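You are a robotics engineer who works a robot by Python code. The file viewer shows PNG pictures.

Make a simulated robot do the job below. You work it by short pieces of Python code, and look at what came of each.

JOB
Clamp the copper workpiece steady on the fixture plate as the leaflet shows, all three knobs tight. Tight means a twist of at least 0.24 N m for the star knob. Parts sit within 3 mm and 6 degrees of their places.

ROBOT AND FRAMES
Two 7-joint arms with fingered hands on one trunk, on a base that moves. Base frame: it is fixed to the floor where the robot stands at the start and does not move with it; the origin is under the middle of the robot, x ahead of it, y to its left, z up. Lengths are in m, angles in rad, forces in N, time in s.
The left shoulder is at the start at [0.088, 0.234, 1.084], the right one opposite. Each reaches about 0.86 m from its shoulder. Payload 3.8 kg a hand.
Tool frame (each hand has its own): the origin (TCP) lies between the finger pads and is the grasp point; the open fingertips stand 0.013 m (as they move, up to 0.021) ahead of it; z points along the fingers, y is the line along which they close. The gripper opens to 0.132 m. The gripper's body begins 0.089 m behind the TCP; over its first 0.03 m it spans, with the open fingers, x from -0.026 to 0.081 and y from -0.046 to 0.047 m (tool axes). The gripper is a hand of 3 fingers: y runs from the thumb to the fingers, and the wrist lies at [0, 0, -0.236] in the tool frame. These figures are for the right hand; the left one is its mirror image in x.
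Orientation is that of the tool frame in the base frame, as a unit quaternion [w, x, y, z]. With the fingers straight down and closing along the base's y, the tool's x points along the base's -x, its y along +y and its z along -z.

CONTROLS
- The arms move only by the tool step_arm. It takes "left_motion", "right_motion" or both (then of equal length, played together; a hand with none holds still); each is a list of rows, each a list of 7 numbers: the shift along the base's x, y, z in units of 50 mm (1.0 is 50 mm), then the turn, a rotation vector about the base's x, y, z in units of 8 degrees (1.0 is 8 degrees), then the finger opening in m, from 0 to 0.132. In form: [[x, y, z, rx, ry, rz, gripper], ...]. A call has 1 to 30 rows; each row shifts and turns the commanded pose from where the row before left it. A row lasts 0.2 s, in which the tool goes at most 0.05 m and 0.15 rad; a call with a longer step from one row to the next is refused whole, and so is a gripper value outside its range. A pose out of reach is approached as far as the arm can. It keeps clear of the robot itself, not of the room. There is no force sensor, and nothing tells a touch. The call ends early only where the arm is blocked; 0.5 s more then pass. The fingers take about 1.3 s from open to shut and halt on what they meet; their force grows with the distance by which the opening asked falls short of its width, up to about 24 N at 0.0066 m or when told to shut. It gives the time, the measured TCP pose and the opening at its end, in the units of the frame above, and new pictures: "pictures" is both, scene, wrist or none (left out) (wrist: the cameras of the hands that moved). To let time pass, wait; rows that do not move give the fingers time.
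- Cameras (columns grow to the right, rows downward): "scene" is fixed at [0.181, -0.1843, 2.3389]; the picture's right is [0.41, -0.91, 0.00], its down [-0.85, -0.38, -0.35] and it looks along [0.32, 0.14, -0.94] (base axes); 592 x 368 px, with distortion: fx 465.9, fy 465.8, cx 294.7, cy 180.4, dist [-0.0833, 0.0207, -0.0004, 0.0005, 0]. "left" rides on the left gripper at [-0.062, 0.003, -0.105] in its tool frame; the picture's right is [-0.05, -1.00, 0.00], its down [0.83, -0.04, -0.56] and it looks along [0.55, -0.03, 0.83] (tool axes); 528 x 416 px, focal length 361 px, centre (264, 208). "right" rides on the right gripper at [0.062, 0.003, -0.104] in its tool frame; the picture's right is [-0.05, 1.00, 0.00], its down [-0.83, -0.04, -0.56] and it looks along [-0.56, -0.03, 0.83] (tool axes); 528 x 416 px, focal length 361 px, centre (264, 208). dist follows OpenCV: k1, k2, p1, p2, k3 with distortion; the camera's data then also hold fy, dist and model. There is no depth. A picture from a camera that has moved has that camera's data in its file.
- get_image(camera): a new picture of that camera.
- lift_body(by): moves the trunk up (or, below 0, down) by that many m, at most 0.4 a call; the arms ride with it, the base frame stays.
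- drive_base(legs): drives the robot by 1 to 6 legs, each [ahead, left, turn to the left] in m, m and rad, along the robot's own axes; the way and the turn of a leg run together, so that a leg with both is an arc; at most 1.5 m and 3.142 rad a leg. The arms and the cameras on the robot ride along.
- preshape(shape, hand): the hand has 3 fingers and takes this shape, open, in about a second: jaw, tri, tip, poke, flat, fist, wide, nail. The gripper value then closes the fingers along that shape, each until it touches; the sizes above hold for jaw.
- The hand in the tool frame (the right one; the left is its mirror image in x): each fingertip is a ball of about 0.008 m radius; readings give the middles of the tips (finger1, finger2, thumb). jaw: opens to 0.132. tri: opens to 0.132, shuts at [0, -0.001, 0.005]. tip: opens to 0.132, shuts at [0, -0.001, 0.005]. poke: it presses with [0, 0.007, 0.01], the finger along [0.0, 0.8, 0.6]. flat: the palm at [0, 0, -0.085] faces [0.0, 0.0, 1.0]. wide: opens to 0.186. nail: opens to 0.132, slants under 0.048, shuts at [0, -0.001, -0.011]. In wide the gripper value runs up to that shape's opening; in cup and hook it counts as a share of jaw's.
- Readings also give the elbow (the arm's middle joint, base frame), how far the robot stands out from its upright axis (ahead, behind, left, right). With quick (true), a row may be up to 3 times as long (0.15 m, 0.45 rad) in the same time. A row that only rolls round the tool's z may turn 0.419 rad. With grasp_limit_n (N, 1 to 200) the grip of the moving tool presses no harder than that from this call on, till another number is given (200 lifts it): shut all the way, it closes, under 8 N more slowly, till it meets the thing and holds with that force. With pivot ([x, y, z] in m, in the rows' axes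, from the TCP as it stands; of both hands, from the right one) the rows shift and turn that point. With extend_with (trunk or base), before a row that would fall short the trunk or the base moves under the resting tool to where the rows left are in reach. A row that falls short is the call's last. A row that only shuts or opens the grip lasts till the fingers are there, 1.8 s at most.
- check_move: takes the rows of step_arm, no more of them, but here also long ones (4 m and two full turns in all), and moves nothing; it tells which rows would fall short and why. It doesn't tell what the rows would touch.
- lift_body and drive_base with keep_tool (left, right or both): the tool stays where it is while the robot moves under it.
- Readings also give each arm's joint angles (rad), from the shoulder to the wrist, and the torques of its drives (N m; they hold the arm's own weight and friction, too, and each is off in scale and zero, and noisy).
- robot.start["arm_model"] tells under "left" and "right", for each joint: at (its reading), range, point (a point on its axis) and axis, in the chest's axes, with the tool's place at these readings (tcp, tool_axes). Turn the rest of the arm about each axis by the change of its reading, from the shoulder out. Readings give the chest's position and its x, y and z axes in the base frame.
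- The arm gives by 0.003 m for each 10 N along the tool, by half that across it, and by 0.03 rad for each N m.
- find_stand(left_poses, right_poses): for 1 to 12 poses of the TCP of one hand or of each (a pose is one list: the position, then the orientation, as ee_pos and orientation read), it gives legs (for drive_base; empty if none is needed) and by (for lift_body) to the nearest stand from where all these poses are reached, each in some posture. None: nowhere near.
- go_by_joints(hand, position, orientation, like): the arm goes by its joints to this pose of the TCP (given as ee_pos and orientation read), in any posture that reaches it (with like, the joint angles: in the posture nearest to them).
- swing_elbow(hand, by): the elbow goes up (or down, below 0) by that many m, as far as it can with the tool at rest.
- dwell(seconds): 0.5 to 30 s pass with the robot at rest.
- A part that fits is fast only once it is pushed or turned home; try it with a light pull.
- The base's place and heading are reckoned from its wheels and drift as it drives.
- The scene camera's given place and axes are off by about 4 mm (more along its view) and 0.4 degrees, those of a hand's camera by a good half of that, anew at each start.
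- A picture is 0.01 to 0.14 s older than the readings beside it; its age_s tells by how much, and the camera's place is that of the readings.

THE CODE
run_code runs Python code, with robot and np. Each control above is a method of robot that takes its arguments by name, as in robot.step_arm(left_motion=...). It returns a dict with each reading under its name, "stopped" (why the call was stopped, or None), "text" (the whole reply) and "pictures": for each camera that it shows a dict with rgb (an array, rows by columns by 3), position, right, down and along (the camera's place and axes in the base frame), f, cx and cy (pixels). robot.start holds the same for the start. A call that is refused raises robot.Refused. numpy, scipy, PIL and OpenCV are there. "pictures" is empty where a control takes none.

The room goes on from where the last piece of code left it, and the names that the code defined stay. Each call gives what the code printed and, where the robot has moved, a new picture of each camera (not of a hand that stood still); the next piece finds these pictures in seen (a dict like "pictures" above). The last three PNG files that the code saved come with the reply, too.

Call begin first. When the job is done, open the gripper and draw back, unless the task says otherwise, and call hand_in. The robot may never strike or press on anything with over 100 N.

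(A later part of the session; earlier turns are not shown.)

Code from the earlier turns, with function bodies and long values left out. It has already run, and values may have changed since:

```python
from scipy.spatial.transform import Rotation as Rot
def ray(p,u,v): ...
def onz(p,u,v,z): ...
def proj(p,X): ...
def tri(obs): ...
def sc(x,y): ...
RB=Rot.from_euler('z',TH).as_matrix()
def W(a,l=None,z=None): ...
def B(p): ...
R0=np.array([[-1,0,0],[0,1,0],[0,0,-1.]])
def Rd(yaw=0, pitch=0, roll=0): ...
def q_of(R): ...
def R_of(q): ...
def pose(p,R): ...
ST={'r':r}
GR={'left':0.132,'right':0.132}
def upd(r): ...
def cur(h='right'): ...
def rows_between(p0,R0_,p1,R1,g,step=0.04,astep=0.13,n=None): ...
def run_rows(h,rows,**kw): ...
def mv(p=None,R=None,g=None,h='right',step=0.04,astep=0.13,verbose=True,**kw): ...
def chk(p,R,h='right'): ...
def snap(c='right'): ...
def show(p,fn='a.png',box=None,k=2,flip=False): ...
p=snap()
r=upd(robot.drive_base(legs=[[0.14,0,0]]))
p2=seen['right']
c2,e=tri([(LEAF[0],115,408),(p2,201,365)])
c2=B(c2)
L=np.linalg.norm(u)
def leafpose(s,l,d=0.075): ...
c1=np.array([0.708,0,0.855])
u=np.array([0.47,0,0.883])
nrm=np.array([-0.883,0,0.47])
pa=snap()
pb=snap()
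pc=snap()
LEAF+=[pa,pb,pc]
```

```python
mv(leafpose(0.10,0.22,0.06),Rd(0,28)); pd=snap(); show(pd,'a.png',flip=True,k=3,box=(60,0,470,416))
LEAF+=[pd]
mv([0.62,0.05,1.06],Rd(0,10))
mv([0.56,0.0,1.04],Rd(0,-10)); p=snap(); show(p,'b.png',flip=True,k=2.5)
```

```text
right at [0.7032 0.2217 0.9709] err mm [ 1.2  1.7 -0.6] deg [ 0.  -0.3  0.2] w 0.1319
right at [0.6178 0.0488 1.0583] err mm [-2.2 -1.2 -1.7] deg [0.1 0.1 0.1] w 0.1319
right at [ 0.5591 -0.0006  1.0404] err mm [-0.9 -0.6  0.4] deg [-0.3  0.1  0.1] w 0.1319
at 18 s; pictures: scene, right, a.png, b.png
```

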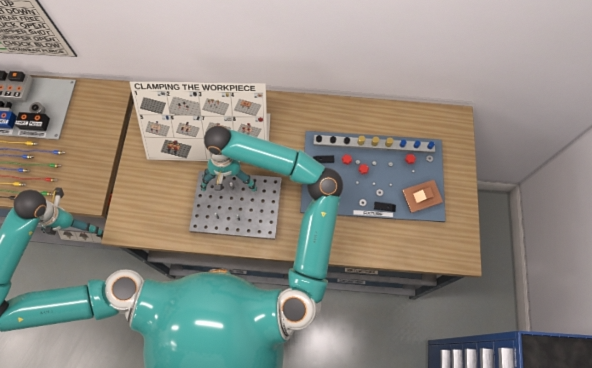

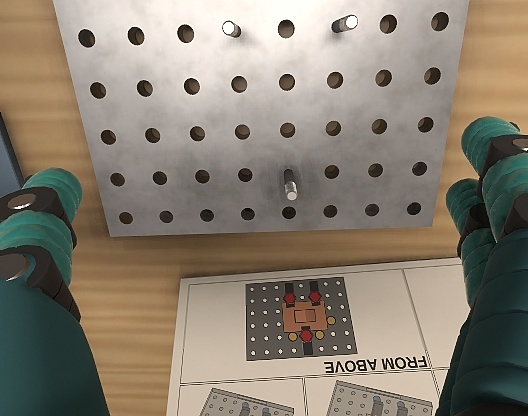

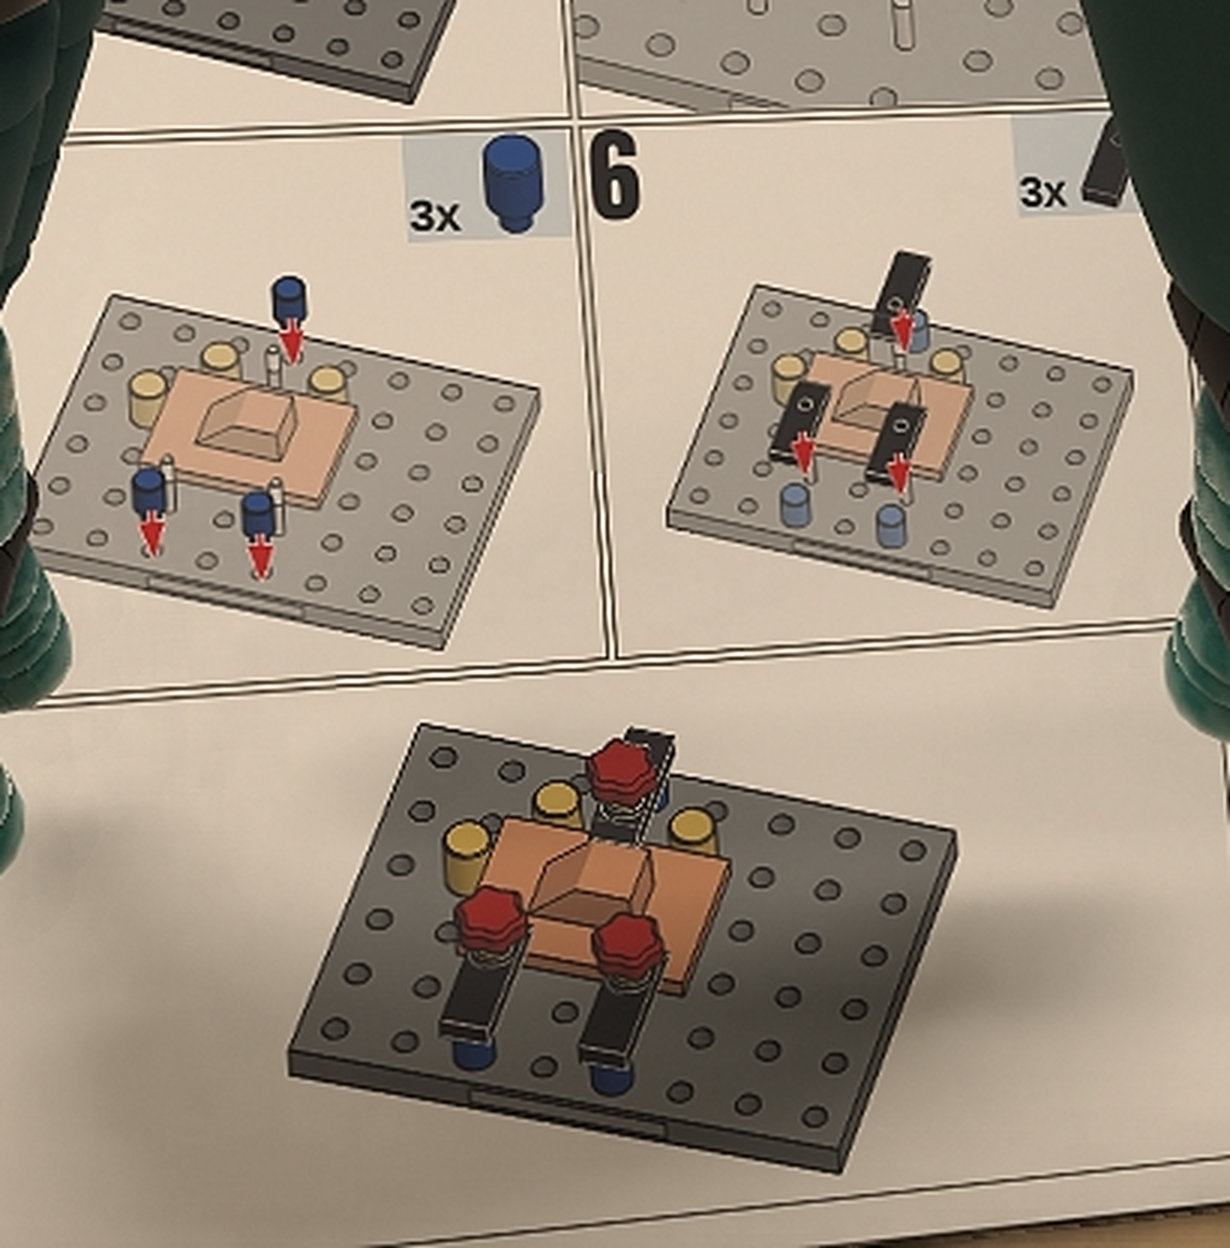

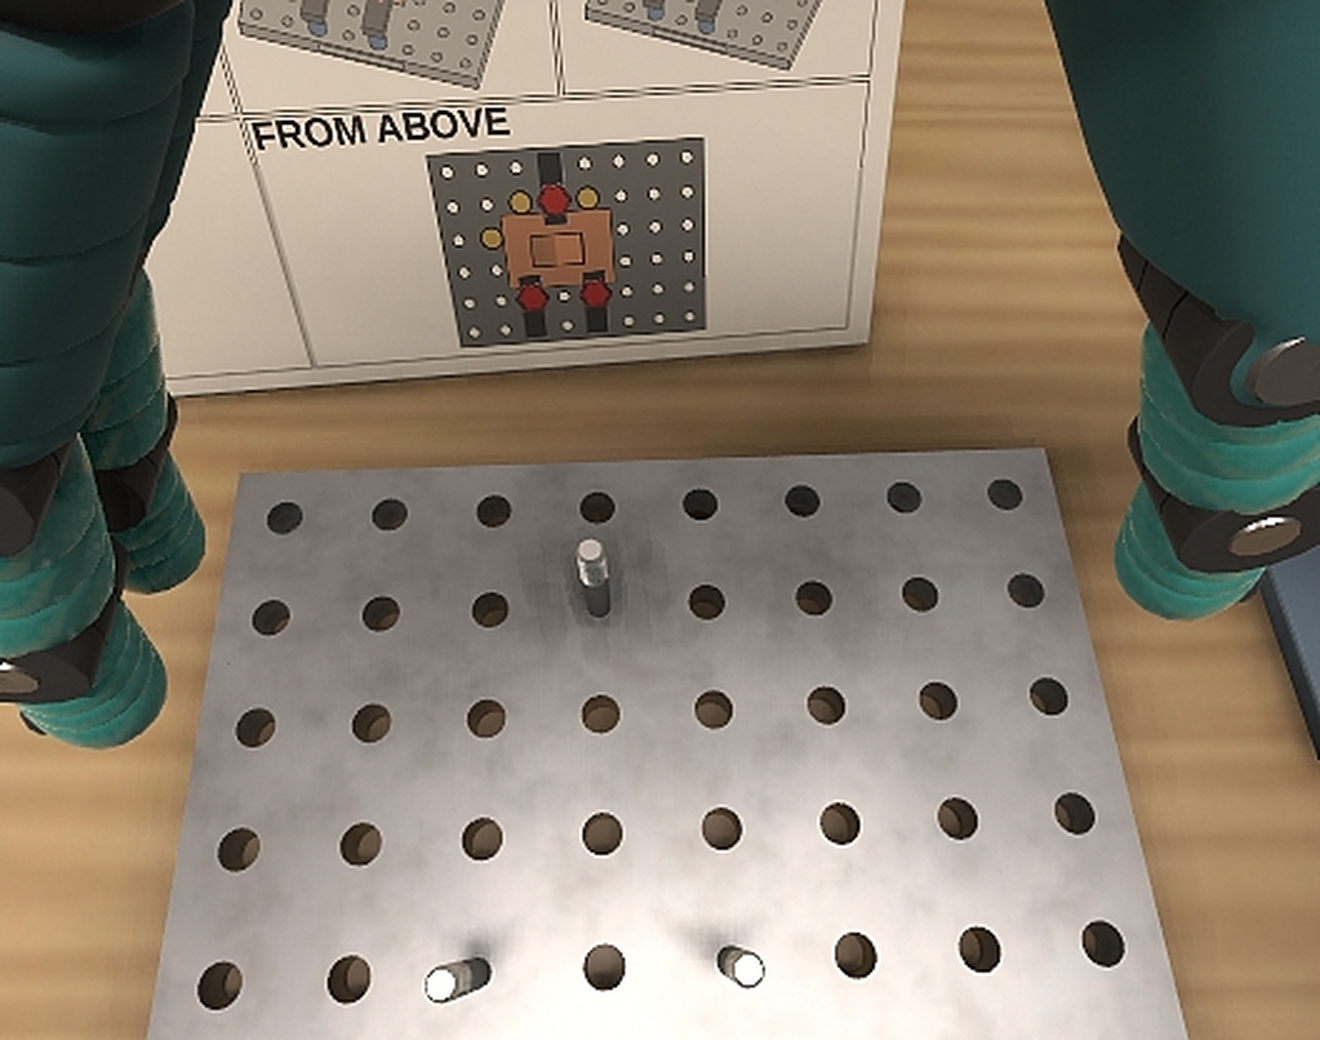

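```python
mv([0.55,-0.15,1.08],Rd(0,0))
r=upd(robot.drive_base(legs=[[0.035,-0.15,0]]))
print(r['text'])
print(B(r['robot x, y, heading'][:2]+[0]))
mv([0.62,-0.36,1.05],Rd(0,-10)); pa=snap(); show(pa,'a.png',flip=True,k=2.5)
mv([0.62,-0.55,1.05],Rd(0,-10)); pb=snap(); show(pb,'b.png',flip=True,k=2.5)
```

```text
right at [ 0.5533 -0.151   1.082 ] err mm [ 3.3 -1.   2. ] deg [ 0.2  0.1 -0.2] w 0.1319
clock: 21.6
left_ee_pos: [0.3003, 0.4006, 1.0693]
left_orientation: [0.0, -0.175, 0.985, 0.001]
left_gripper_width: 0.132
left_shape: jaw
left_fingertips: [[-0.0117, 0.0741, 0.0044], [0.012, 0.0737, 0.0054], [-0.0001, -0.075, 0.0036]]
left_joint angles: [1.93, 2.386, -0.908, 2.197, -0.895, 1.899, -1.119]
left_joint torques: [0.46, 0.95, 4.91, -3.0, 0.02, 0.03, 0.03]
left_elbow: [0.0245, 0.4048, 1.1911]
right_ee_pos: [0.6541, -0.0837, 1.0833]
right_orientation: [-0.001, -0.168, 0.986, 0.002]
right_gripper_width: 0.1319
right_shape: jaw
right_fingertips: [[0.0127, 0.0737, 0.0056], [-0.012, 0.0741, 0.0048], [-0.0003, -0.0747, 0.0037]]
right_joint angles: [2.347, 1.237, -1.169, 1.899, 2.114, -1.848, -0.258]
right_joint torques: [11.99, 1.23, 6.41, -1.55, 0.1, -0.03, -0.04]
right_elbow: [0.6519, -0.3652, 1.2238]
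trunk travel left (down, up): [-0.375, 0.106]
robot x, y, heading: [0.2064, -0.0824, 0.348]
stands out: [0.46, 0.28, 0.6, 0.485]
chest position: [0.25, -0.0675, 1.0739]
chest axes: [[0.8381, 0.308, -0.4502], [-0.3448, 0.9387, 0.0003], [0.4227, 0.155, 0.8929]]
[ 0.1669 -0.1467  0.    ]
right at [ 0.6207 -0.3637  1.0514] err mm [ 0.7 -3.7  1.4] deg [ 0.2  0.1 -0.2] w 0.1319
right at [ 0.6204 -0.5461  1.0467] err mm [ 0.4  3.9 -3.3] deg [-0.1  0.2  0.3] w 0.1319
at 24 s; pictures: scene, right, left, a.png, b.png
```

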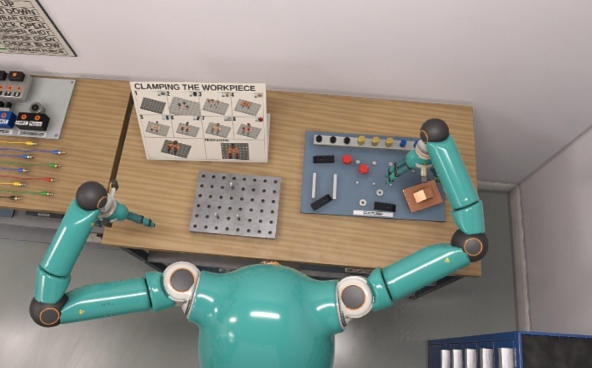

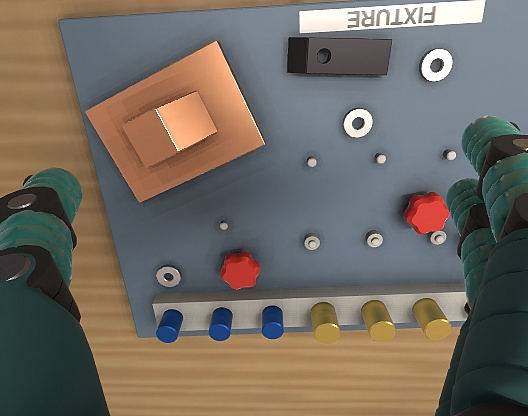

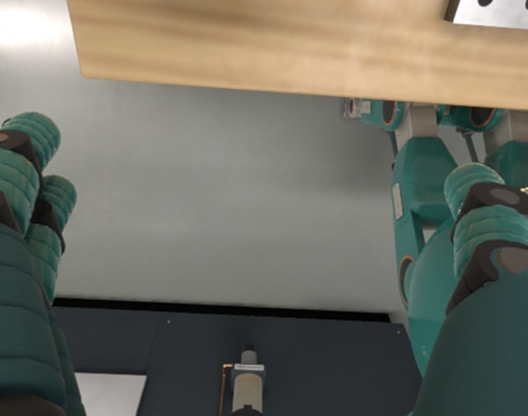

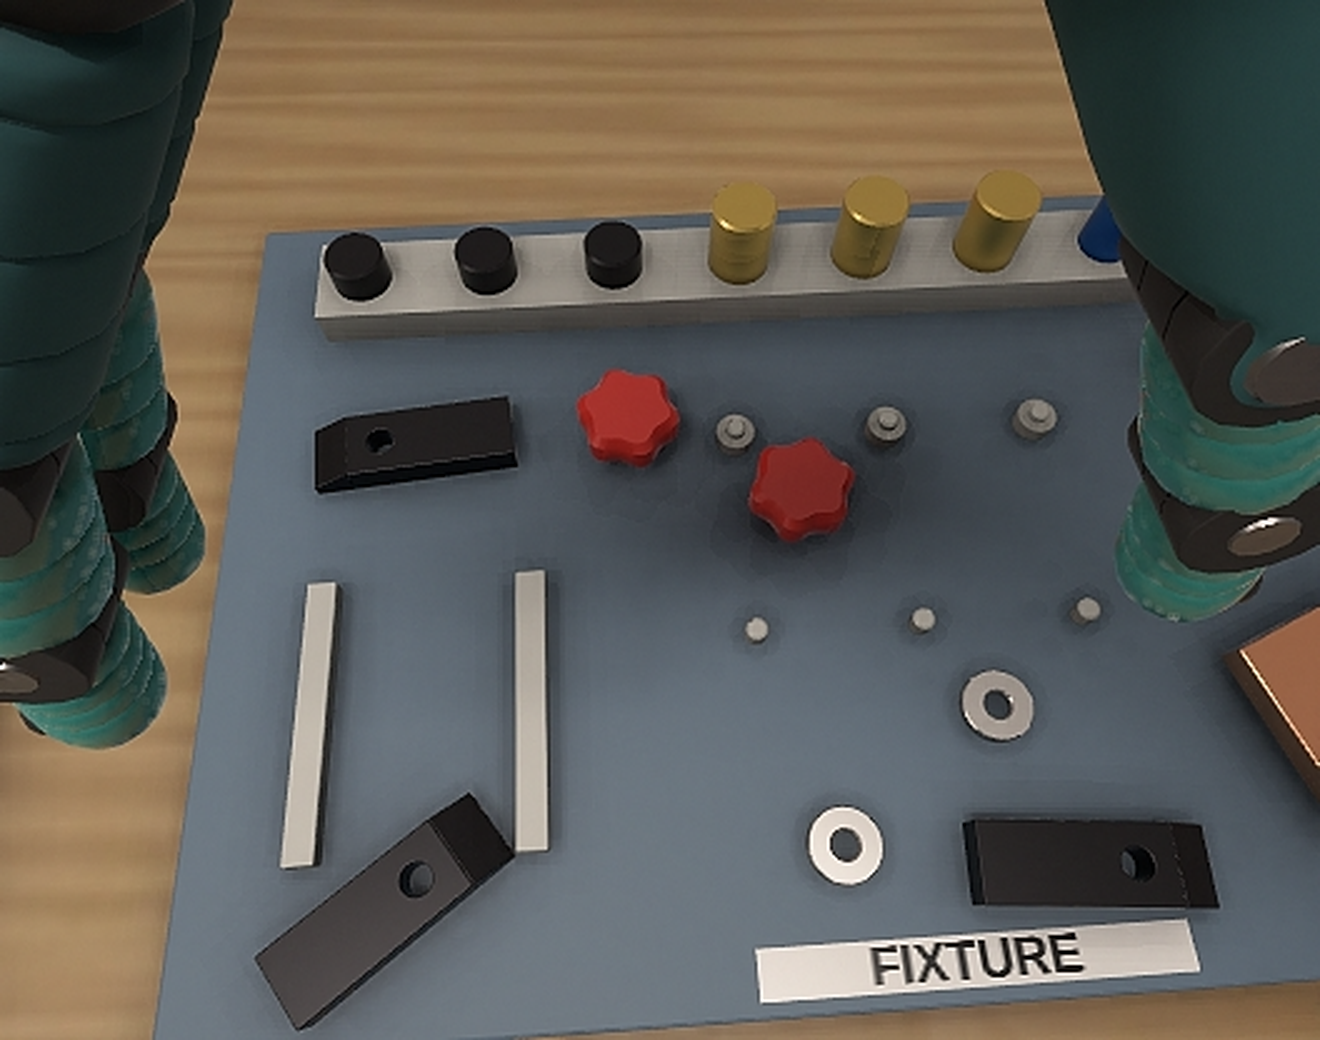

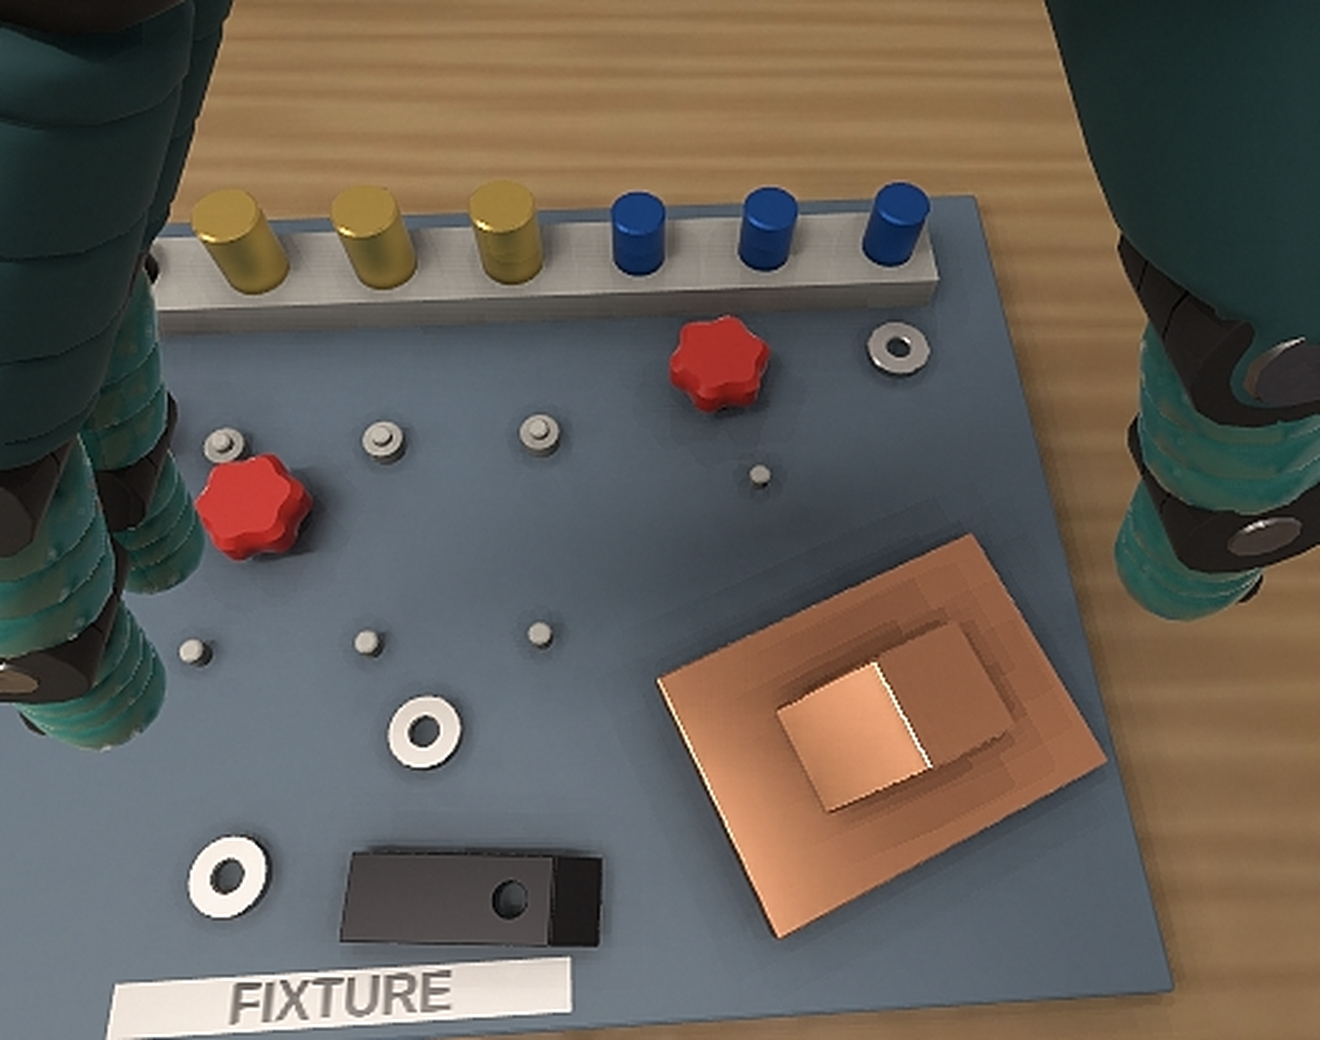

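```python
def fl(x,y,k=2.5): return (527-((x+0.5)/k-0.5), 415-((y+0.5)/k-0.5))
for n,a,b in [('y1',(744,207),(226,217)),('y3',(1009,196),(501,207)),('knob',(802,485),(252,503)),('washer',(997,705),(424,732)),('strap hole',(1138,863),(510,899)),('pin',(1088,609),(540,633))]:
    X,e=tri([(pa,*fl(*a)),(pb,*fl(*b))]);print(n,B(X),e)
for n,p_,a,z in [('k1',pa,(355,258),0.885),('b3',pb,(901,203),0.9),('w3',pb,(898,347),0.862),('wp',pb,(880,735),0.87)]:
    print(n,B(onz(p_,*fl(*a),z)))
for t in ([0.82,-0.66,0.9],[0.82,-0.66,0.96],[0.82,-0.25,0.9]):
    chk(t,Rd(0,0))
    chk(t,Rd(90,0))
    chk(t,Rd(-90,0))
```

```text
y1 [ 0.8086 -0.405   0.9116] [0.0008, 0.0008]
y3 [ 0.8087 -0.5013  0.9123] [0.0007, 0.0007]
knob [ 0.7084 -0.4179  0.8877] [0.0007, 0.0007]
washer [ 0.6337 -0.4753  0.8721] [0.0007, 0.0007]
strap hole [ 0.5837 -0.5044  0.88  ] [0.0007, 0.0007]
pin [ 0.6638 -0.5118  0.8741] [0.0007, 0.0007]
k1 [ 0.8161 -0.2574  0.885 ]
b3 [ 0.8154 -0.648   0.9   ]
w3 [ 0.7774 -0.6507  0.862 ]
wp [ 0.626  -0.6196  0.87  ]
every row is in reach
right fingertips at the last pose, as now bent (base frame): [[0.957, -0.282, 0.897], [0.979, -0.274, 0.897], [1.018, -0.418, 0.898]]
right hand would fall short: row 12, 13 (row 12: joint 7 at its end (1 is at the shoulder); short by 0.014 m and 0.087 rad; the last pose is in reach with the trunk moved by -0.05 m; with extend_with the robot looks for a place from which the rows are in reach)
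right fingertips at the last pose, as now bent (base frame): [[0.927, -0.383, 0.897], [0.919, -0.361, 0.897], [1.064, -0.322, 0.898]]
every row is in reach
right fingertips at the last pose, as now bent (base frame): [[1.059, -0.311, 0.897], [1.067, -0.334, 0.897], [0.922, -0.372, 0.898]]
right hand would fall short: row 7 (row 7: the arm is stretched; short by 0.013 m and 0.0 rad; no clear posture reaches the last pose from here; it does with the base 0.1 m ahead and 0.0 to the left; it does with the tool turned by [0.087, -0.244, 0.0] rad about the base axes; with extend_with the robot looks for a place from which the rows are in reach)
right fingertips at the last pose, as now bent (base frame): [[0.957, -0.282, 0.957], [0.979, -0.274, 0.957], [1.018, -0.418, 0.958]]
right hand would fall short: row 12, 13 (row 12: joint 7 at its end (1 is at the shoulder); short by 0.017 m and 0.122 rad; no clear posture reaches the last pose from here; it does with the base 0.1 m ahead and 0.0 to the left; it does with the tool turned by [0.087, -0.244, 0.0] rad about the base axes; with extend_with the robot looks for a place from which the rows are in reach)
right fingertips at the last pose, as now bent (base frame): [[0.927, -0.383, 0.957], [0.919, -0.361, 0.957], [1.064, -0.322, 0.958]]
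right hand would fall short: row 13 (row 13: the arm is stretched; short by 0.015 m and 0.087 rad; no clear posture reaches the last pose from here; it does with the base 0.1 m ahead and 0.0 to the left; it does with the tool turned by [0.087, -0.244, 0.0] rad about the base axes; with extend_with the robot looks for a place from which the rows are in reach)
right fingertips at the last pose, as now bent (base frame): [[1.059, -0.311, 0.957], [1.067, -0.334, 0.957], [0.922, -0.372, 0.958]]
every row is in reach
right fingertips at the last pose, as now bent (base frame): [[0.82, 0.105, 0.897], [0.842, 0.113, 0.897], [0.881, -0.032, 0.898]]
every row is in reach
right fingertips at the last pose, as now bent (base frame): [[0.789, 0.003, 0.897], [0.781, 0.025, 0.897], [0.926, 0.064, 0.898]]
every row is in reach
right fingertips at the last pose, as now bent (base frame): [[0.921, 0.075, 0.897], [0.929, 0.052, 0.897], [0.784, 0.014, 0.898]]
at 24 s; pictures: scene
```

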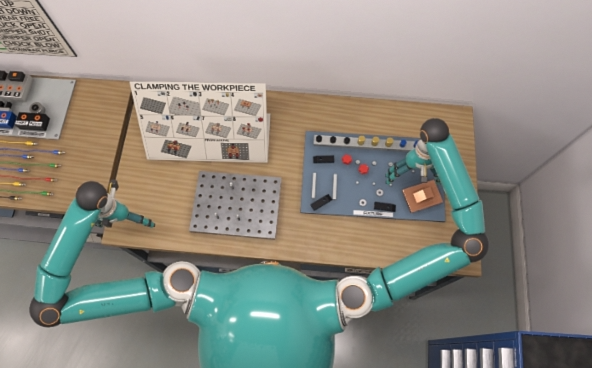

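```python
def hold(n=1,h='right',**kw):
    return run_rows(h,[[0,0,0,0,0,0,GR[h]]]*n,**kw)
t0=ST['r']['clock']
print(B(cur()[0]))
upd(robot.dwell(seconds=1.0)); print(B(cur()[0]))
hold(2); print(B(cur()[0]))
for i in range(3):
    p0,Rc=cur()
    run_rows('right',rows_between(np.zeros(3),Rc,W([0,0.15,0]),Rc,0.132)); print('move',B(cur()[0]),ST['r']['clock'],ST['r']['chest position'])
    upd(robot.dwell(seconds=0.5)); print('  dwell',B(cur()[0]))
    upd(robot.dwell(seconds=1.0)); print('  dwell',B(cur()[0]))
    hold(2); print('  hold',B(cur()[0]))
```

```text
[ 0.6204 -0.5461  1.0467]
[ 0.6203 -0.5457  1.0466]
[ 0.6203 -0.5457  1.0466]
move [ 0.6171 -0.3928  1.0505] 26.6 [0.2497, -0.0679, 1.0754]
  dwell [ 0.6171 -0.3933  1.0504]
  dwell [ 0.6185 -0.3939  1.0497]
  hold [ 0.6185 -0.3939  1.0497]
move [ 0.6171 -0.248   1.0477] 29.8 [0.2498, -0.068, 1.0751]
  dwell [ 0.6171 -0.2485  1.0475]
  dwell [ 0.6171 -0.2485  1.0474]
  hold [ 0.6171 -0.2485  1.0475]
move [ 0.6208 -0.099   1.0473] 33.0 [0.2494, -0.0679, 1.0776]
  dwell [ 0.6214 -0.0993  1.0484]
  dwell [ 0.6215 -0.0994  1.0484]
  hold [ 0.6215 -0.0994  1.0484]
at 35 s; pictures: scene, right
```

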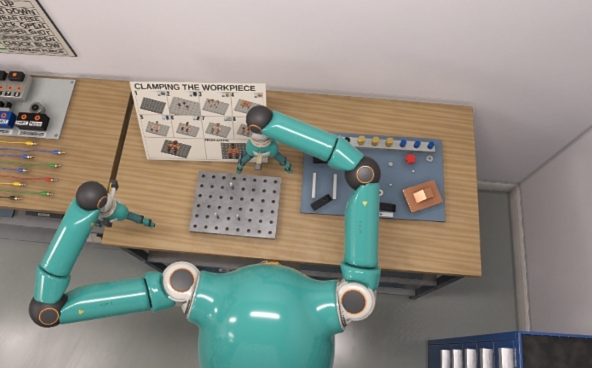

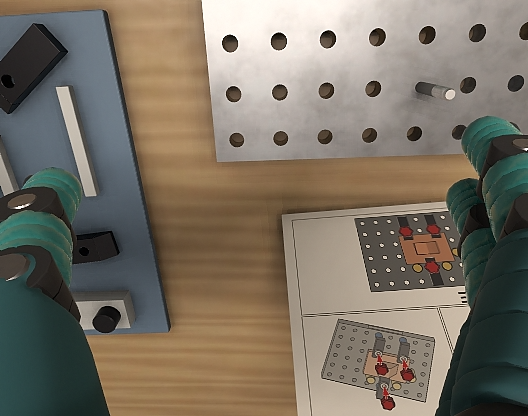

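```python
def snapr(h='right'):
    r=robot.get_image(camera=h); p=dict(r['pictures'][h])
    if h+'_ee_pos' in r: upd(r)
    p['tp'],p['tR']=cur(h); p['q']=ST['r'][h+'_joint angles']
    return p
r=robot.get_image(camera='right'); print(r.keys(), r['text'])
CAL=[]
views=[([0.50,0.0,1.02],(0,0,0)),([0.52,0.0,0.97],(0,0,0)),([0.50,-0.05,0.98],(0,0,0)),([0.50,0.05,0.98],(0,0,0)),([0.55,0.0,1.0],(0,-20,0)),([0.48,0,1.0],(0,12,0)),
([0.52,0.04,0.99],(-35,0,0)),([0.55,0.06,0.99],(-70,0,0)),([0.52,0.0,0.99],(0,0,15)),([0.52,0.0,0.99],(0,0,-15)),([0.52,-0.04,0.99],(35,0,0)),([0.55,-0.06,0.99],(70,0,0)),([0.57,-0.06,0.97],(90,0,0))]
for t,o in views:
    r=mv(t,Rd(*o)); upd(robot.dwell(seconds=0.7)); CAL.append(snapr())
m=np.vstack([np.hstack([CAL[i*4+j]['rgb'] for j in range(4)]) for i in range(3)]); show(m,k=0.75)
```

```text
dict_keys(['stopped', 'text', 'taken', 'pictures']) taken
right at [0.4955 0.0038 1.0188] err mm [-4.5  3.8 -1.2] deg [-0.  -0.2 -0.2] w 0.1319
right at [ 0.52   -0.0002  0.9707] err mm [ 0.  -0.2  0.7] deg [-0.  -0.1  0. ] w 0.1319
right at [ 0.5038 -0.0497  0.9806] err mm [3.8 0.3 0.6] deg [ 0.1 -0.2  0. ] w 0.1319
right at [0.4968 0.0482 0.9802] err mm [-3.2 -1.8  0.2] deg [-0.2  0.  -0.1] w 0.1319
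right at [0.5516 0.0023 0.9995] err mm [ 1.6  2.3 -0.5] deg [0.3 0.7 0.1] w 0.1319
right at [ 0.4778 -0.0005  0.9995] err mm [-2.2 -0.5 -0.5] deg [-0.2 -0.3 -0.4] w 0.1319
right at [0.5196 0.039  0.9906] err mm [-0.4 -1.   0.6] deg [-0.2  0.1  0.3] w 0.1319
right at [0.5504 0.0614 0.9896] err mm [ 0.4  1.4 -0.4] deg [-0.2 -0.  -0.2] w 0.1319
right at [ 0.523  -0.0011  0.99  ] err mm [ 3.  -1.1  0. ] deg [0.3 0.4 0.1] w 0.1319
right at [0.5167 0.0003 0.9913] err mm [-3.3  0.3  1.3] deg [-0.5 -0.1  0.1] w 0.1319
right at [ 0.5192 -0.0406  0.9866] err mm [-0.8 -0.6 -3.4] deg [0.2 0.  0.3] w 0.1319
right at [ 0.5507 -0.0589  0.9914] err mm [0.7 1.1 1.4] deg [ 0.3 -0.   0.5] w 0.1319
right at [ 0.5694 -0.0603  0.9697] err mm [-0.6 -0.3 -0.3] deg [-0.2  0.  -0.2] w 0.1319
at 61 s; pictures: scene, right, a.png
```

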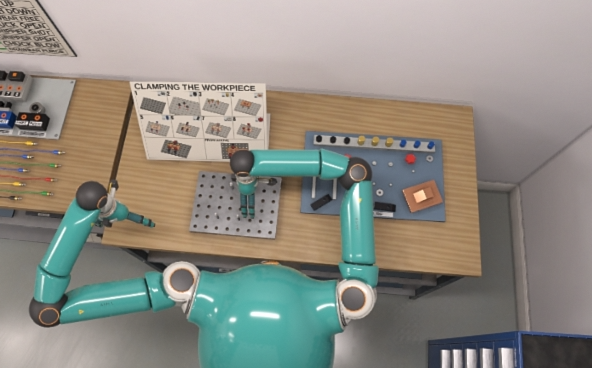

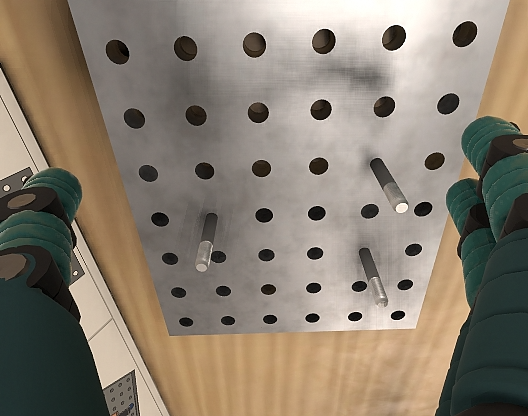

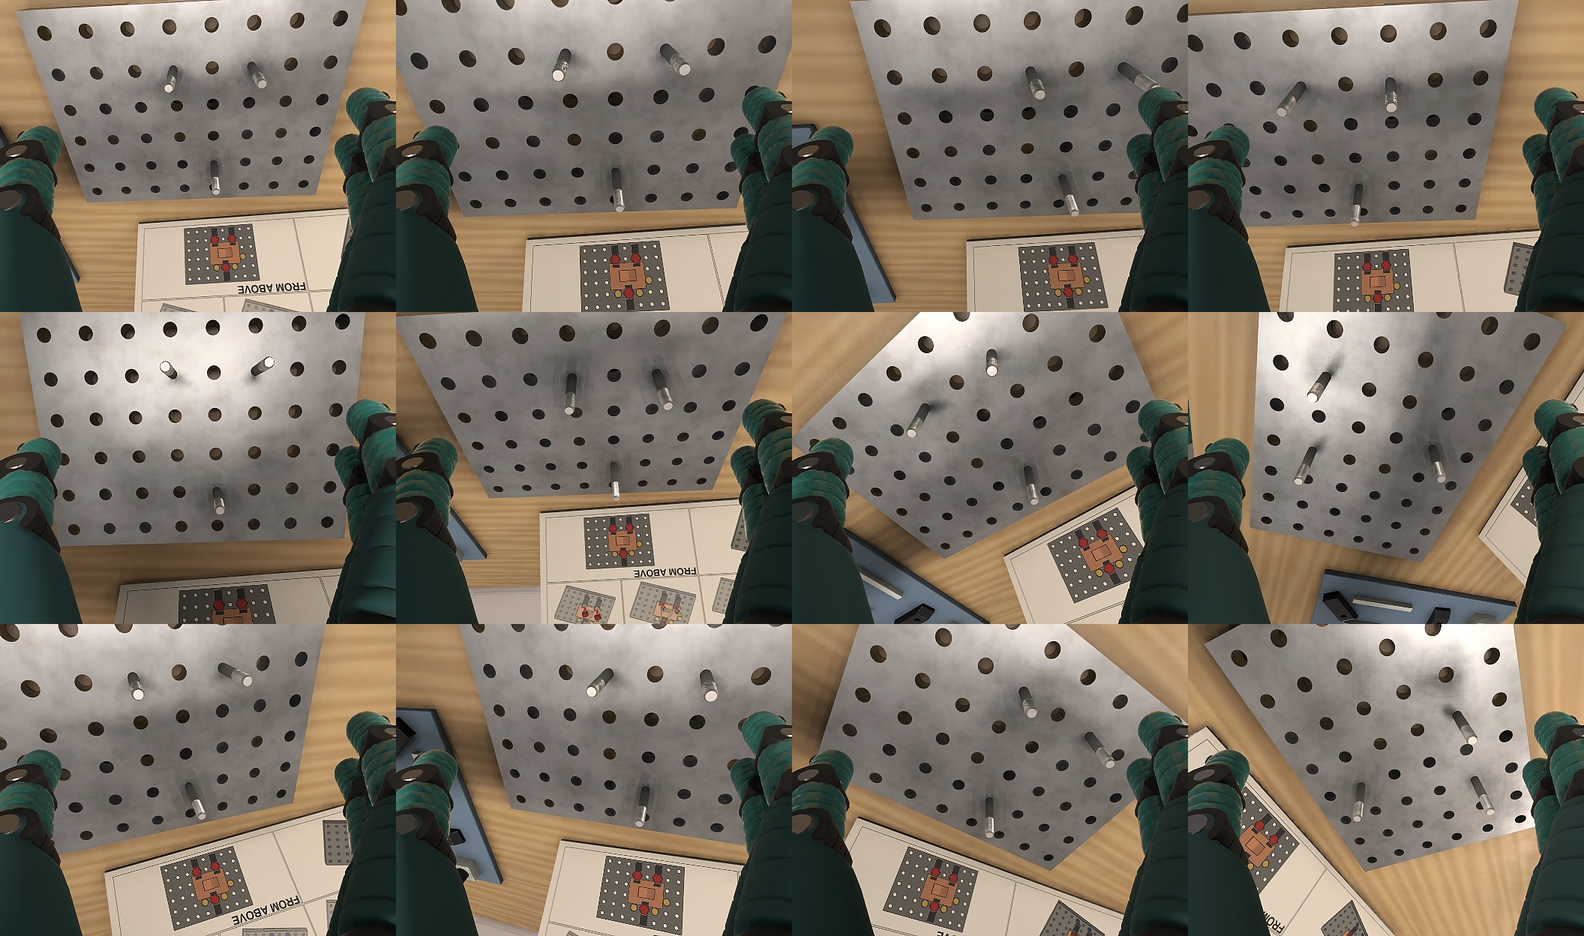

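```python
from scipy.ndimage import map_coordinates, gaussian_filter
from scipy.optimize import least_squares
def camT(p): return np.array(p['position'],float), np.stack([p['right'],p['down'],p['along']],1)
# nominal mount
ms=[(p['tR'].T@(camT(p)[0]-p['tp']), p['tR'].T@camT(p)[1]) for p in CAL]
print(np.array([m[0] for m in ms]))
for (c,r_),uv in {(8,6):(58.7,44),(1,6):(452,26.7),(8,1):(129,256),(1,1):(404,245)}.items():
    print(c,r_,B(onz(CAL[0],*uv,0.868)))
X,e=tri([(CAL[0],58.7,44),(CAL[4],41/0.75,(339-312)/0.75)]);print(B(X),e)
X,e=tri([(CAL[0],129,256),(CAL[12],186,322)]);print(B(X),e)
X,e=tri([(CAL[0],404,245),(CAL[12],186,322)]);print(B(X),e)
```

```text
[[ 0.0616  0.0051 -0.1054]
 [ 0.0606  0.0036 -0.1056]
 [ 0.0624  0.0024 -0.1053]
 [ 0.0616  0.0026 -0.1039]
 [ 0.0631  0.0026 -0.1044]
 [ 0.0623  0.0018 -0.1035]
 [ 0.0611  0.0021 -0.1025]
 [ 0.0618  0.0047 -0.1055]
 [ 0.0635  0.0031 -0.1047]
 [ 0.0612  0.0021 -0.1021]
 [ 0.0606  0.0016 -0.1046]
 [ 0.0616  0.0018 -0.1043]
 [ 0.0631  0.002  -0.1053]]
8 6 [ 0.4696 -0.1274  0.868 ]
1 6 [0.4726 0.1263 0.868 ]
8 1 [ 0.6523 -0.129   0.868 ]
1 1 [0.6523 0.1253 0.868 ]
[ 0.469  -0.1264  0.8741] [0.0021, 0.0021]
[ 0.5693 -0.0586  1.0034] [0.0255, 0.0255]
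[0.6465 0.1222 0.8746] [0.0002, 0.0002]
at 61 s; pictures: none, as the robot has not moved
```

```python
PITCH=0.035; HR=0.0055
def hole(c,r): return np.array([(3.5-r)*PITCH,(4.5-c)*PITCH,0.])   # plate frame: x ahead, y left
STUDS=[(4,2),(3,5),(5,5)]
FREE={(c,r) for c in range(1,9) for r in range(1,7)}-set(STUDS)
F=360.6;CX=264.0;CY=208.0
def pj(C,X):
    t,R=C; c=(np.asarray(X)-t)@R
    return np.stack([CX+F*c[...,0]/c[...,2],CY+F*c[...,1]/c[...,2]],-1)
def bp(C,uv,z=0.):
    t,R=C; uv=np.asarray(uv,float); d=np.stack([(uv[...,0]-CX)/F,(uv[...,1]-CY)/F,np.ones(uv.shape[:-1])],-1)@R.T
    return t+d*((z-t[2])/d[...,2])[...,None]
PLp=W(0.56,0,0.874); PLR=RB.copy()
def cam_in_plate(p):
    t,R=camT(p); U,_,Vt=np.linalg.svd(R); R=U@Vt
    return PLR.T@(t-PLp), PLR.T@R
def gray(p): return np.log(p['rgb'].astype(float).mean(2)+12)
def samp(g,uv): return map_coordinates(g,[uv[...,1],uv[...,0]],order=1,mode='nearest')
ANG=np.linspace(0,2*np.pi,32,endpoint=False); CS=np.stack([np.cos(ANG),np.sin(ANG),0*ANG],1)
def coarse(g,C,holes,rng=0.007):
    H=np.array([hole(*h) for h in holes]); uv=pj(C,H)
    ok=(uv[:,0]>5)&(uv[:,0]<523)&(uv[:,1]>5)&(uv[:,1]<411); H=H[ok]
    best=None
    for dx in np.arange(-rng,rng+1e-6,0.001):
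        for dy in np.arange(-rng,rng+1e-6,0.001):
            Hc=H+[dx,dy,0]
            s=np.clip(samp(g,pj(C,Hc[:,None]+CS[None,::2]*(HR+0.001)))-samp(g,pj(C,Hc[:,None]+CS[None,::2]*(HR-0.001))),-0.4,0.4).sum()
            if best is None or s>best[0]: best=(s,dx,dy)
    return (C[0]-[best[1],best[2],0],C[1])
def rims(p,C,holes,w=0.0018,minfrac=0.7):
    lin=gaussian_filter(p['rgb'].astype(float).mean(2),0.5); out=[]
    rr=np.linspace(HR-w,HR+w,37)
    for h in holes:
        H=hole(*h); uv=pj(C,H+CS[:,None]*rr[None,:,None])
        if uv[...,0].min()<1 or uv[...,0].max()>526 or uv[...,1].min()<1 or uv[...,1].max()>414: continue
        I=samp(lin,uv); 
        from scipy.ndimage import gaussian_filter1d
        d=gaussian_filter1d(I,2.0,axis=1,order=1); k=d.argmax(1)
        con=(I[:,-4:].mean(1)+8)/(I[:,:4].mean(1)+8)
        ok=(k>2)&(k<34)&(con>1.2)
        if ok.mean()<minfrac: continue
        kk=np.clip(k,1,35); i=np.arange(32); a,b,c=d[i,kk-1],d[i,kk],d[i,kk+1]
        rad=np.interp(kk+np.clip(0.5*(a-c)/(a-2*b+c-1e-9),-1,1),np.arange(37),rr)
        pts=(CS*rad[:,None])[ok][:,:2]
        m=np.ones(len(pts),bool)
        for it in range(4):
            A=np.c_[2*pts[m],np.ones(m.sum())]; s=np.linalg.lstsq(A,(pts[m]**2).sum(1),rcond=None)[0]
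            R_=np.sqrt(s[2]+s[0]**2+s[1]**2); res=np.linalg.norm(pts-s[:2],axis=1)-R_
            m=np.abs(res)<max(0.00025,1.5*np.std(res[m]))
            if m.sum()<8: break
        if m.sum()<32*minfrac or np.std(res[m])>0.00025 or abs(R_-HR)>0.0008: continue
        out.append((h,pj(C,H+[s[0],s[1],0]),R_))
    return out
def pnp(p,holes=None,C=None,rng=0.007,verbose=False,minfrac=0.7):
    holes=sorted(FREE if holes is None else holes)
    if C is None: C=cam_in_plate(p)
    C0=C
    if rng: C=coarse(gray(p),C,holes,rng)
    for w in (0.0028,0.002,0.0015):
        o=rims(p,C,holes,w,minfrac)
        if len(o)<4: return None,o,9
        X=np.array([hole(*a[0]) for a in o]); U=np.array([a[1] for a in o])
        def mk(x): return (C[0]+x[:3],Rot.from_rotvec(x[3:]).as_matrix()@C[1])
        def f(x):
            Cx=mk(x)
            return np.r_[(pj(Cx,X)-U).ravel(),0.12*Rot.from_matrix(Cx[1]@C0[1].T).as_rotvec()/0.008]
        s=least_squares(f,np.zeros(6),loss='soft_l1',f_scale=0.2,x_scale=[1e-3]*3+[1e-2]*3)
        C=mk(s.x)
    rms=np.sqrt(np.mean(s.fun[:-3]**2))
    if verbose: print(len(o),'holes rms',round(rms,3),'r',np.round(np.median([a[2] for a in o])*1000,2))
    return C,o,rms
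for p in CAL:
    p['C'],p['o'],p['rms']=pnp(p,verbose=True)
    if p['C'] is not None:
        C0=cam_in_plate(p); print('   ',np.round((p['C'][0]-C0[0])*1000,1),np.round(np.degrees(Rot.from_matrix(p['C'][1]@C0[1].T).as_rotvec()),2))
```

```text
44 holes rms 0.064 r 5.85
    [ 2.7 -0.4 -3.2] [ 0.03 -0.14  0.36]
32 holes rms 0.064 r 5.86
    [ 2.7  1.6 -4. ] [ 0.01 -0.18  0.35]
35 holes rms 0.058 r 5.85
    [ 3.   1.7 -3.6] [ 0.11 -0.17  0.38]
35 holes rms 0.057 r 5.86
    [ 2.5  1.9 -2.7] [ 0.11 -0.1   0.48]
43 holes rms 0.046 r 5.86
    [ 4.4  2.4 -3.4] [-0.06 -0.14  0.39]
42 holes rms 0.067 r 5.84
    [ 2.8  1.3 -2.2] [ 0.16 -0.17  0.46]
37 holes rms 0.05 r 5.85
    [ 2.   1.9 -2. ] [-0.01 -0.12  0.42]
39 holes rms 0.053 r 5.85
    [ 1.3  1.6 -3.8] [-0.07 -0.15  0.48]
30 holes rms 0.052 r 5.85
    [ 3.1  1.4 -3.1] [ 0.02 -0.18  0.48]
28 holes rms 0.05 r 5.86
    [ 3.   1.9 -2.4] [-0.01 -0.17  0.58]
37 holes rms 0.055 r 5.87
    [ 2.8  1.7 -2.8] [ 0.18 -0.09  0.44]
38 holes rms 0.055 r 5.85
    [ 3.8  1.1 -2.8] [ 0.18 -0.01  0.46]
39 holes rms 0.056 r 5.85
    [ 4.   3.1 -3.4] [0.09 0.04 0.46]
at 61 s; pictures: none, as the robot has not moved
```

```python
def orth(R):
    U,_,Vt=np.linalg.svd(R); return U@Vt
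m0t=np.array([m[0] for m in ms]).mean(0); m0R=orth(np.array([m[1] for m in ms]).mean(0))
print(m0t,m0R.T)
def he(views,fix_scale=False):
    def unpack(x):
        return m0t+x[:3], m0R@Rot.from_rotvec(x[3:6]).as_matrix(), W(0.56,0,0.874)+W(x[6:9]), RB@Rot.from_euler('z',x[9]).as_matrix(), 1+(0 if fix_scale else x[10])
    def f(x,full=False):
        mt,mR,pp,pR,s=unpack(x); o=[]
        for p in views:
            t,R=p['C']; Rc=pR@R; tc=pp+pR@(t*s)
            Rt=Rc@mR.T; tt=tc-Rt@mt
            t2,R2=camT(p); R2=orth(R2)@m0R.T; t2=t2-R2@m0t
            o.append(np.r_[B(tt-p['tp'])/0.001,B(Rot.from_matrix(Rt@p['tR'].T).as_rotvec())/0.002,B(tt-t2)/0.001,B(Rot.from_matrix(Rt@R2.T).as_rotvec())/0.002])
        o=np.array(o)
        return o if full else np.r_[o.ravel(),x[:3]/0.003,x[3:6]/0.006,x[10]/0.05]
    s=least_squares(f,np.zeros(11),x_scale=1e-3)
    J=s.jac; sd=np.sqrt(np.diag(np.linalg.inv(J.T@J)))
    return unpack(s.x),s.x,sd,f(s.x,True)
u_,x,sd,res=he(CAL); print(x*1000,'\n',sd*1000); print(np.round(res,1)); print(res.std(0))
```

```text
[ 0.0619  0.0027 -0.1044] [[-0.0512  0.9987 -0.    ]
 [-0.8311 -0.0426 -0.5545]
 [-0.5538 -0.0284  0.8322]]
[ -0.6408   0.3198   0.0453  -2.524   -0.6583   3.0312  -3.1631  -2.1624   4.4474 -10.5508  -6.948 ] 
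 [0.8674 0.4182 1.5059 0.3914 1.2574 1.8705 0.3315 0.3221 1.2572 2.2214 6.5744]
[[ 0.2  0.6  0.6  0.2  0.  -1.1 -0.1 -1.8 -0.5 -0.3  0.1 -0.7]
 [ 0.9  0.8  0.4  0.   0.  -1.1 -0.3 -0.1 -0.8 -0.4 -0.3 -0.8]
 [-1.   0.3  0.4  0.1 -0.1 -1.1 -0.4  0.7 -0.5  0.4 -0.2 -0.5]
 [ 0.3  0.2 -0.2 -0.6  0.2  1.2 -0.   0.4  0.3  0.4  0.4  0.3]
 [-0.2 -0.1  0.1 -0.4 -0.2  0.6  0.9  0.  -0.4 -0.5  0.1 -0.3]
 [-0.1 -0.1 -0.3  1.3  0.3  0.6  0.2  0.6  0.8  0.6 -0.2  0. ]
 [ 0.  -0.8 -0.9 -0.6 -0.1  1.3 -0.5  0.2  0.9  0.3  0.3 -0.2]
 [ 0.9 -0.   0.2  0.6 -0.1 -1.3 -0.8 -0.6 -0.9  0.4 -0.4  0.3]
 [-1.7  0.3  0.3 -0.4 -0.7  0.1 -0.2  0.1 -0.1 -0.3 -0.7  0.7]
 [ 0.9 -0.8 -1.4  0.5  0.3  0.2  0.3  0.3  0.7 -0.6  0.2  0.8]
 [ 0.9  0.   0.3 -0.8 -0.5  0.9 -0.9  0.4  0.2  0.4 -0.   0. ]
 [ 0.7 -0.7  0.1  0.1 -0.2 -0.1 -0.3 -0.6  0.2  0.1 -0.1  0.2]
 [ 0.4 -0.3  0.6 -0.   0.7 -0.  -0.1  0.9 -0.3 -0.5 -0.2  0.1]]
[0.7634 0.472  0.5652 0.5695 0.3422 0.8747 0.4521 0.692  0.5669 0.4191 0.2946 0.4761]
at 61 s; pictures: none, as the robot has not moved
```

```python
u_,x,sd,res=he(CAL,True); MT,MR,PLp,PLR,_=u_; print(x*1000,sd*1000,MT,B(PLp))
def cam_in_plate(p):
    # mean of the two noisy readings, with the calibrated mount
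    t2,R2=camT(p); R2=orth(R2)@m0R.T; t2=t2-R2@m0t
    tt=(t2+p['tp'])/2; Rt=orth(R2+p['tR'])
    return PLR.T@(tt+Rt@MT-PLp), PLR.T@Rt@MR
def tool_of(C):
    Rt=C[1]@MR.T; return C[0]-Rt@MT, Rt
def eul(Rt):
    return np.degrees(Rot.from_matrix(Rt@R0.T).as_euler('xyz'))
def look(holes=None,verbose=True,rng=0.003,keep=True):
    p=snapr(); p['C'],p['o'],p['rms']=pnp(p,holes,rng=rng)
    if p['C'] is None: print('no pnp',len(p['o'])); return p
    p['T']=tool_of(p['C'])
    if keep and len(p['o'])>=10 and p['rms']<0.15: CAL.append({k:v for k,v in p.items() if k!='rgb'})
    if verbose: print('  tool(plate) mm',np.round(p['T'][0]*1000,2),'eul',np.round(eul(p['T'][1]),2),len(p['o']),round(p['rms'],2))
    return p
def rel(d,rv=(0,0,0),g=None,n=None,h='right',step=0.04,astep=0.13,**kw):
    # d in the plate frame (m), rv in degrees about the plate's axes
    g=GR[h] if g is None else g
    dR=Rot.from_rotvec(PLR@np.radians(rv)).as_matrix()
    return run_rows(h,rows_between(np.zeros(3),np.eye(3),PLR@np.array(d,float),dR,g,step,astep,n),**kw)
mv([0.53,0.0,0.97],Rd(0)); look()
upd(robot.dwell(seconds=1)); look()
upd(robot.dwell(seconds=2)); look()
for d in [(0.5,0,0),(0.5,0,0),(0.5,0,0),(-0.5,0,0),(-0.5,0,0),(0,0.5,0),(0,0.5,0),(0,-1,0),(0,0,-5),(0,0,-5),(0,0,-5),(0,0,15)]:
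    rel(np.array(d)/1000); print(d,ST['r']['clock'],end=''); look()
```

```text
[  0.2106   0.3411  -0.9637  -2.5236  -0.6604   3.0344  -3.2561  -2.1796   3.953  -10.5547   0.    ] [ 0.3215  0.4189  1.1646  0.3913  1.2567  1.8695  0.3196  0.3217  1.1669  2.2202 50.    ] [ 0.0621  0.0031 -0.1054] [ 0.5567 -0.0022  0.878 ]
right at [ 0.5314 -0.0017  0.9728] err mm [ 1.4 -1.7  2.8] deg [-0.4 -0.1 -0.1] w 0.1319
  tool(plate) mm [-26.55   1.33  93.91] eul [-0.31 -0.09  0.49] 33 0.06
  tool(plate) mm [-26.48   1.09  93.62] eul [-0.25 -0.05  0.69] 33 0.07
  tool(plate) mm [-26.5    1.11  93.63] eul [-0.25 -0.06  0.7 ] 33 0.07
(0.5, 0, 0) 67.4  tool(plate) mm [-25.49   1.13  92.62] eul [-0.27 -0.04  0.69] 33 0.06
(0.5, 0, 0) 67.7  tool(plate) mm [-25.49   1.2   92.59] eul [-0.26 -0.05  0.68] 33 0.06
(0.5, 0, 0) 68.2  tool(plate) mm [-24.5    1.29  92.63] eul [-0.26 -0.05  0.69] 33 0.05
(-0.5, 0, 0) 68.5  tool(plate) mm [-24.49   1.25  92.53] eul [-0.26 -0.07  0.7 ] 33 0.05
(-0.5, 0, 0) 69.0  tool(plate) mm [-25.48   1.22  92.45] eul [-0.27 -0.06  0.71] 33 0.05
(0, 0.5, 0) 69.3  tool(plate) mm [-25.05   1.19  92.36] eul [-0.27 -0.08  0.7 ] 33 0.07
(0, 0.5, 0) 69.6  tool(plate) mm [-24.99   1.15  92.35] eul [-0.26 -0.05  0.69] 33 0.06
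(0, -1, 0) 70.4  tool(plate) mm [-24.36   0.6   92.33] eul [-0.27 -0.03  0.69] 33 0.05
(0, 0, -5) 71.1  tool(plate) mm [-25.13  -0.01  88.28] eul [-0.24 -0.09  0.7 ] 32 0.06
(0, 0, -5) 71.6  tool(plate) mm [-24.81   0.31  82.71] eul [-0.23 -0.09  0.72] 30 0.05
(0, 0, -5) 72.0  tool(plate) mm [-24.92   1.33  77.31] eul [-0.26 -0.02  0.71] 29 0.06
(0, 0, 15) 72.6  tool(plate) mm [-25.33   1.19  92.35] eul [-0.26 -0.03  0.68] 33 0.07
at 73 s; pictures: scene, right
```

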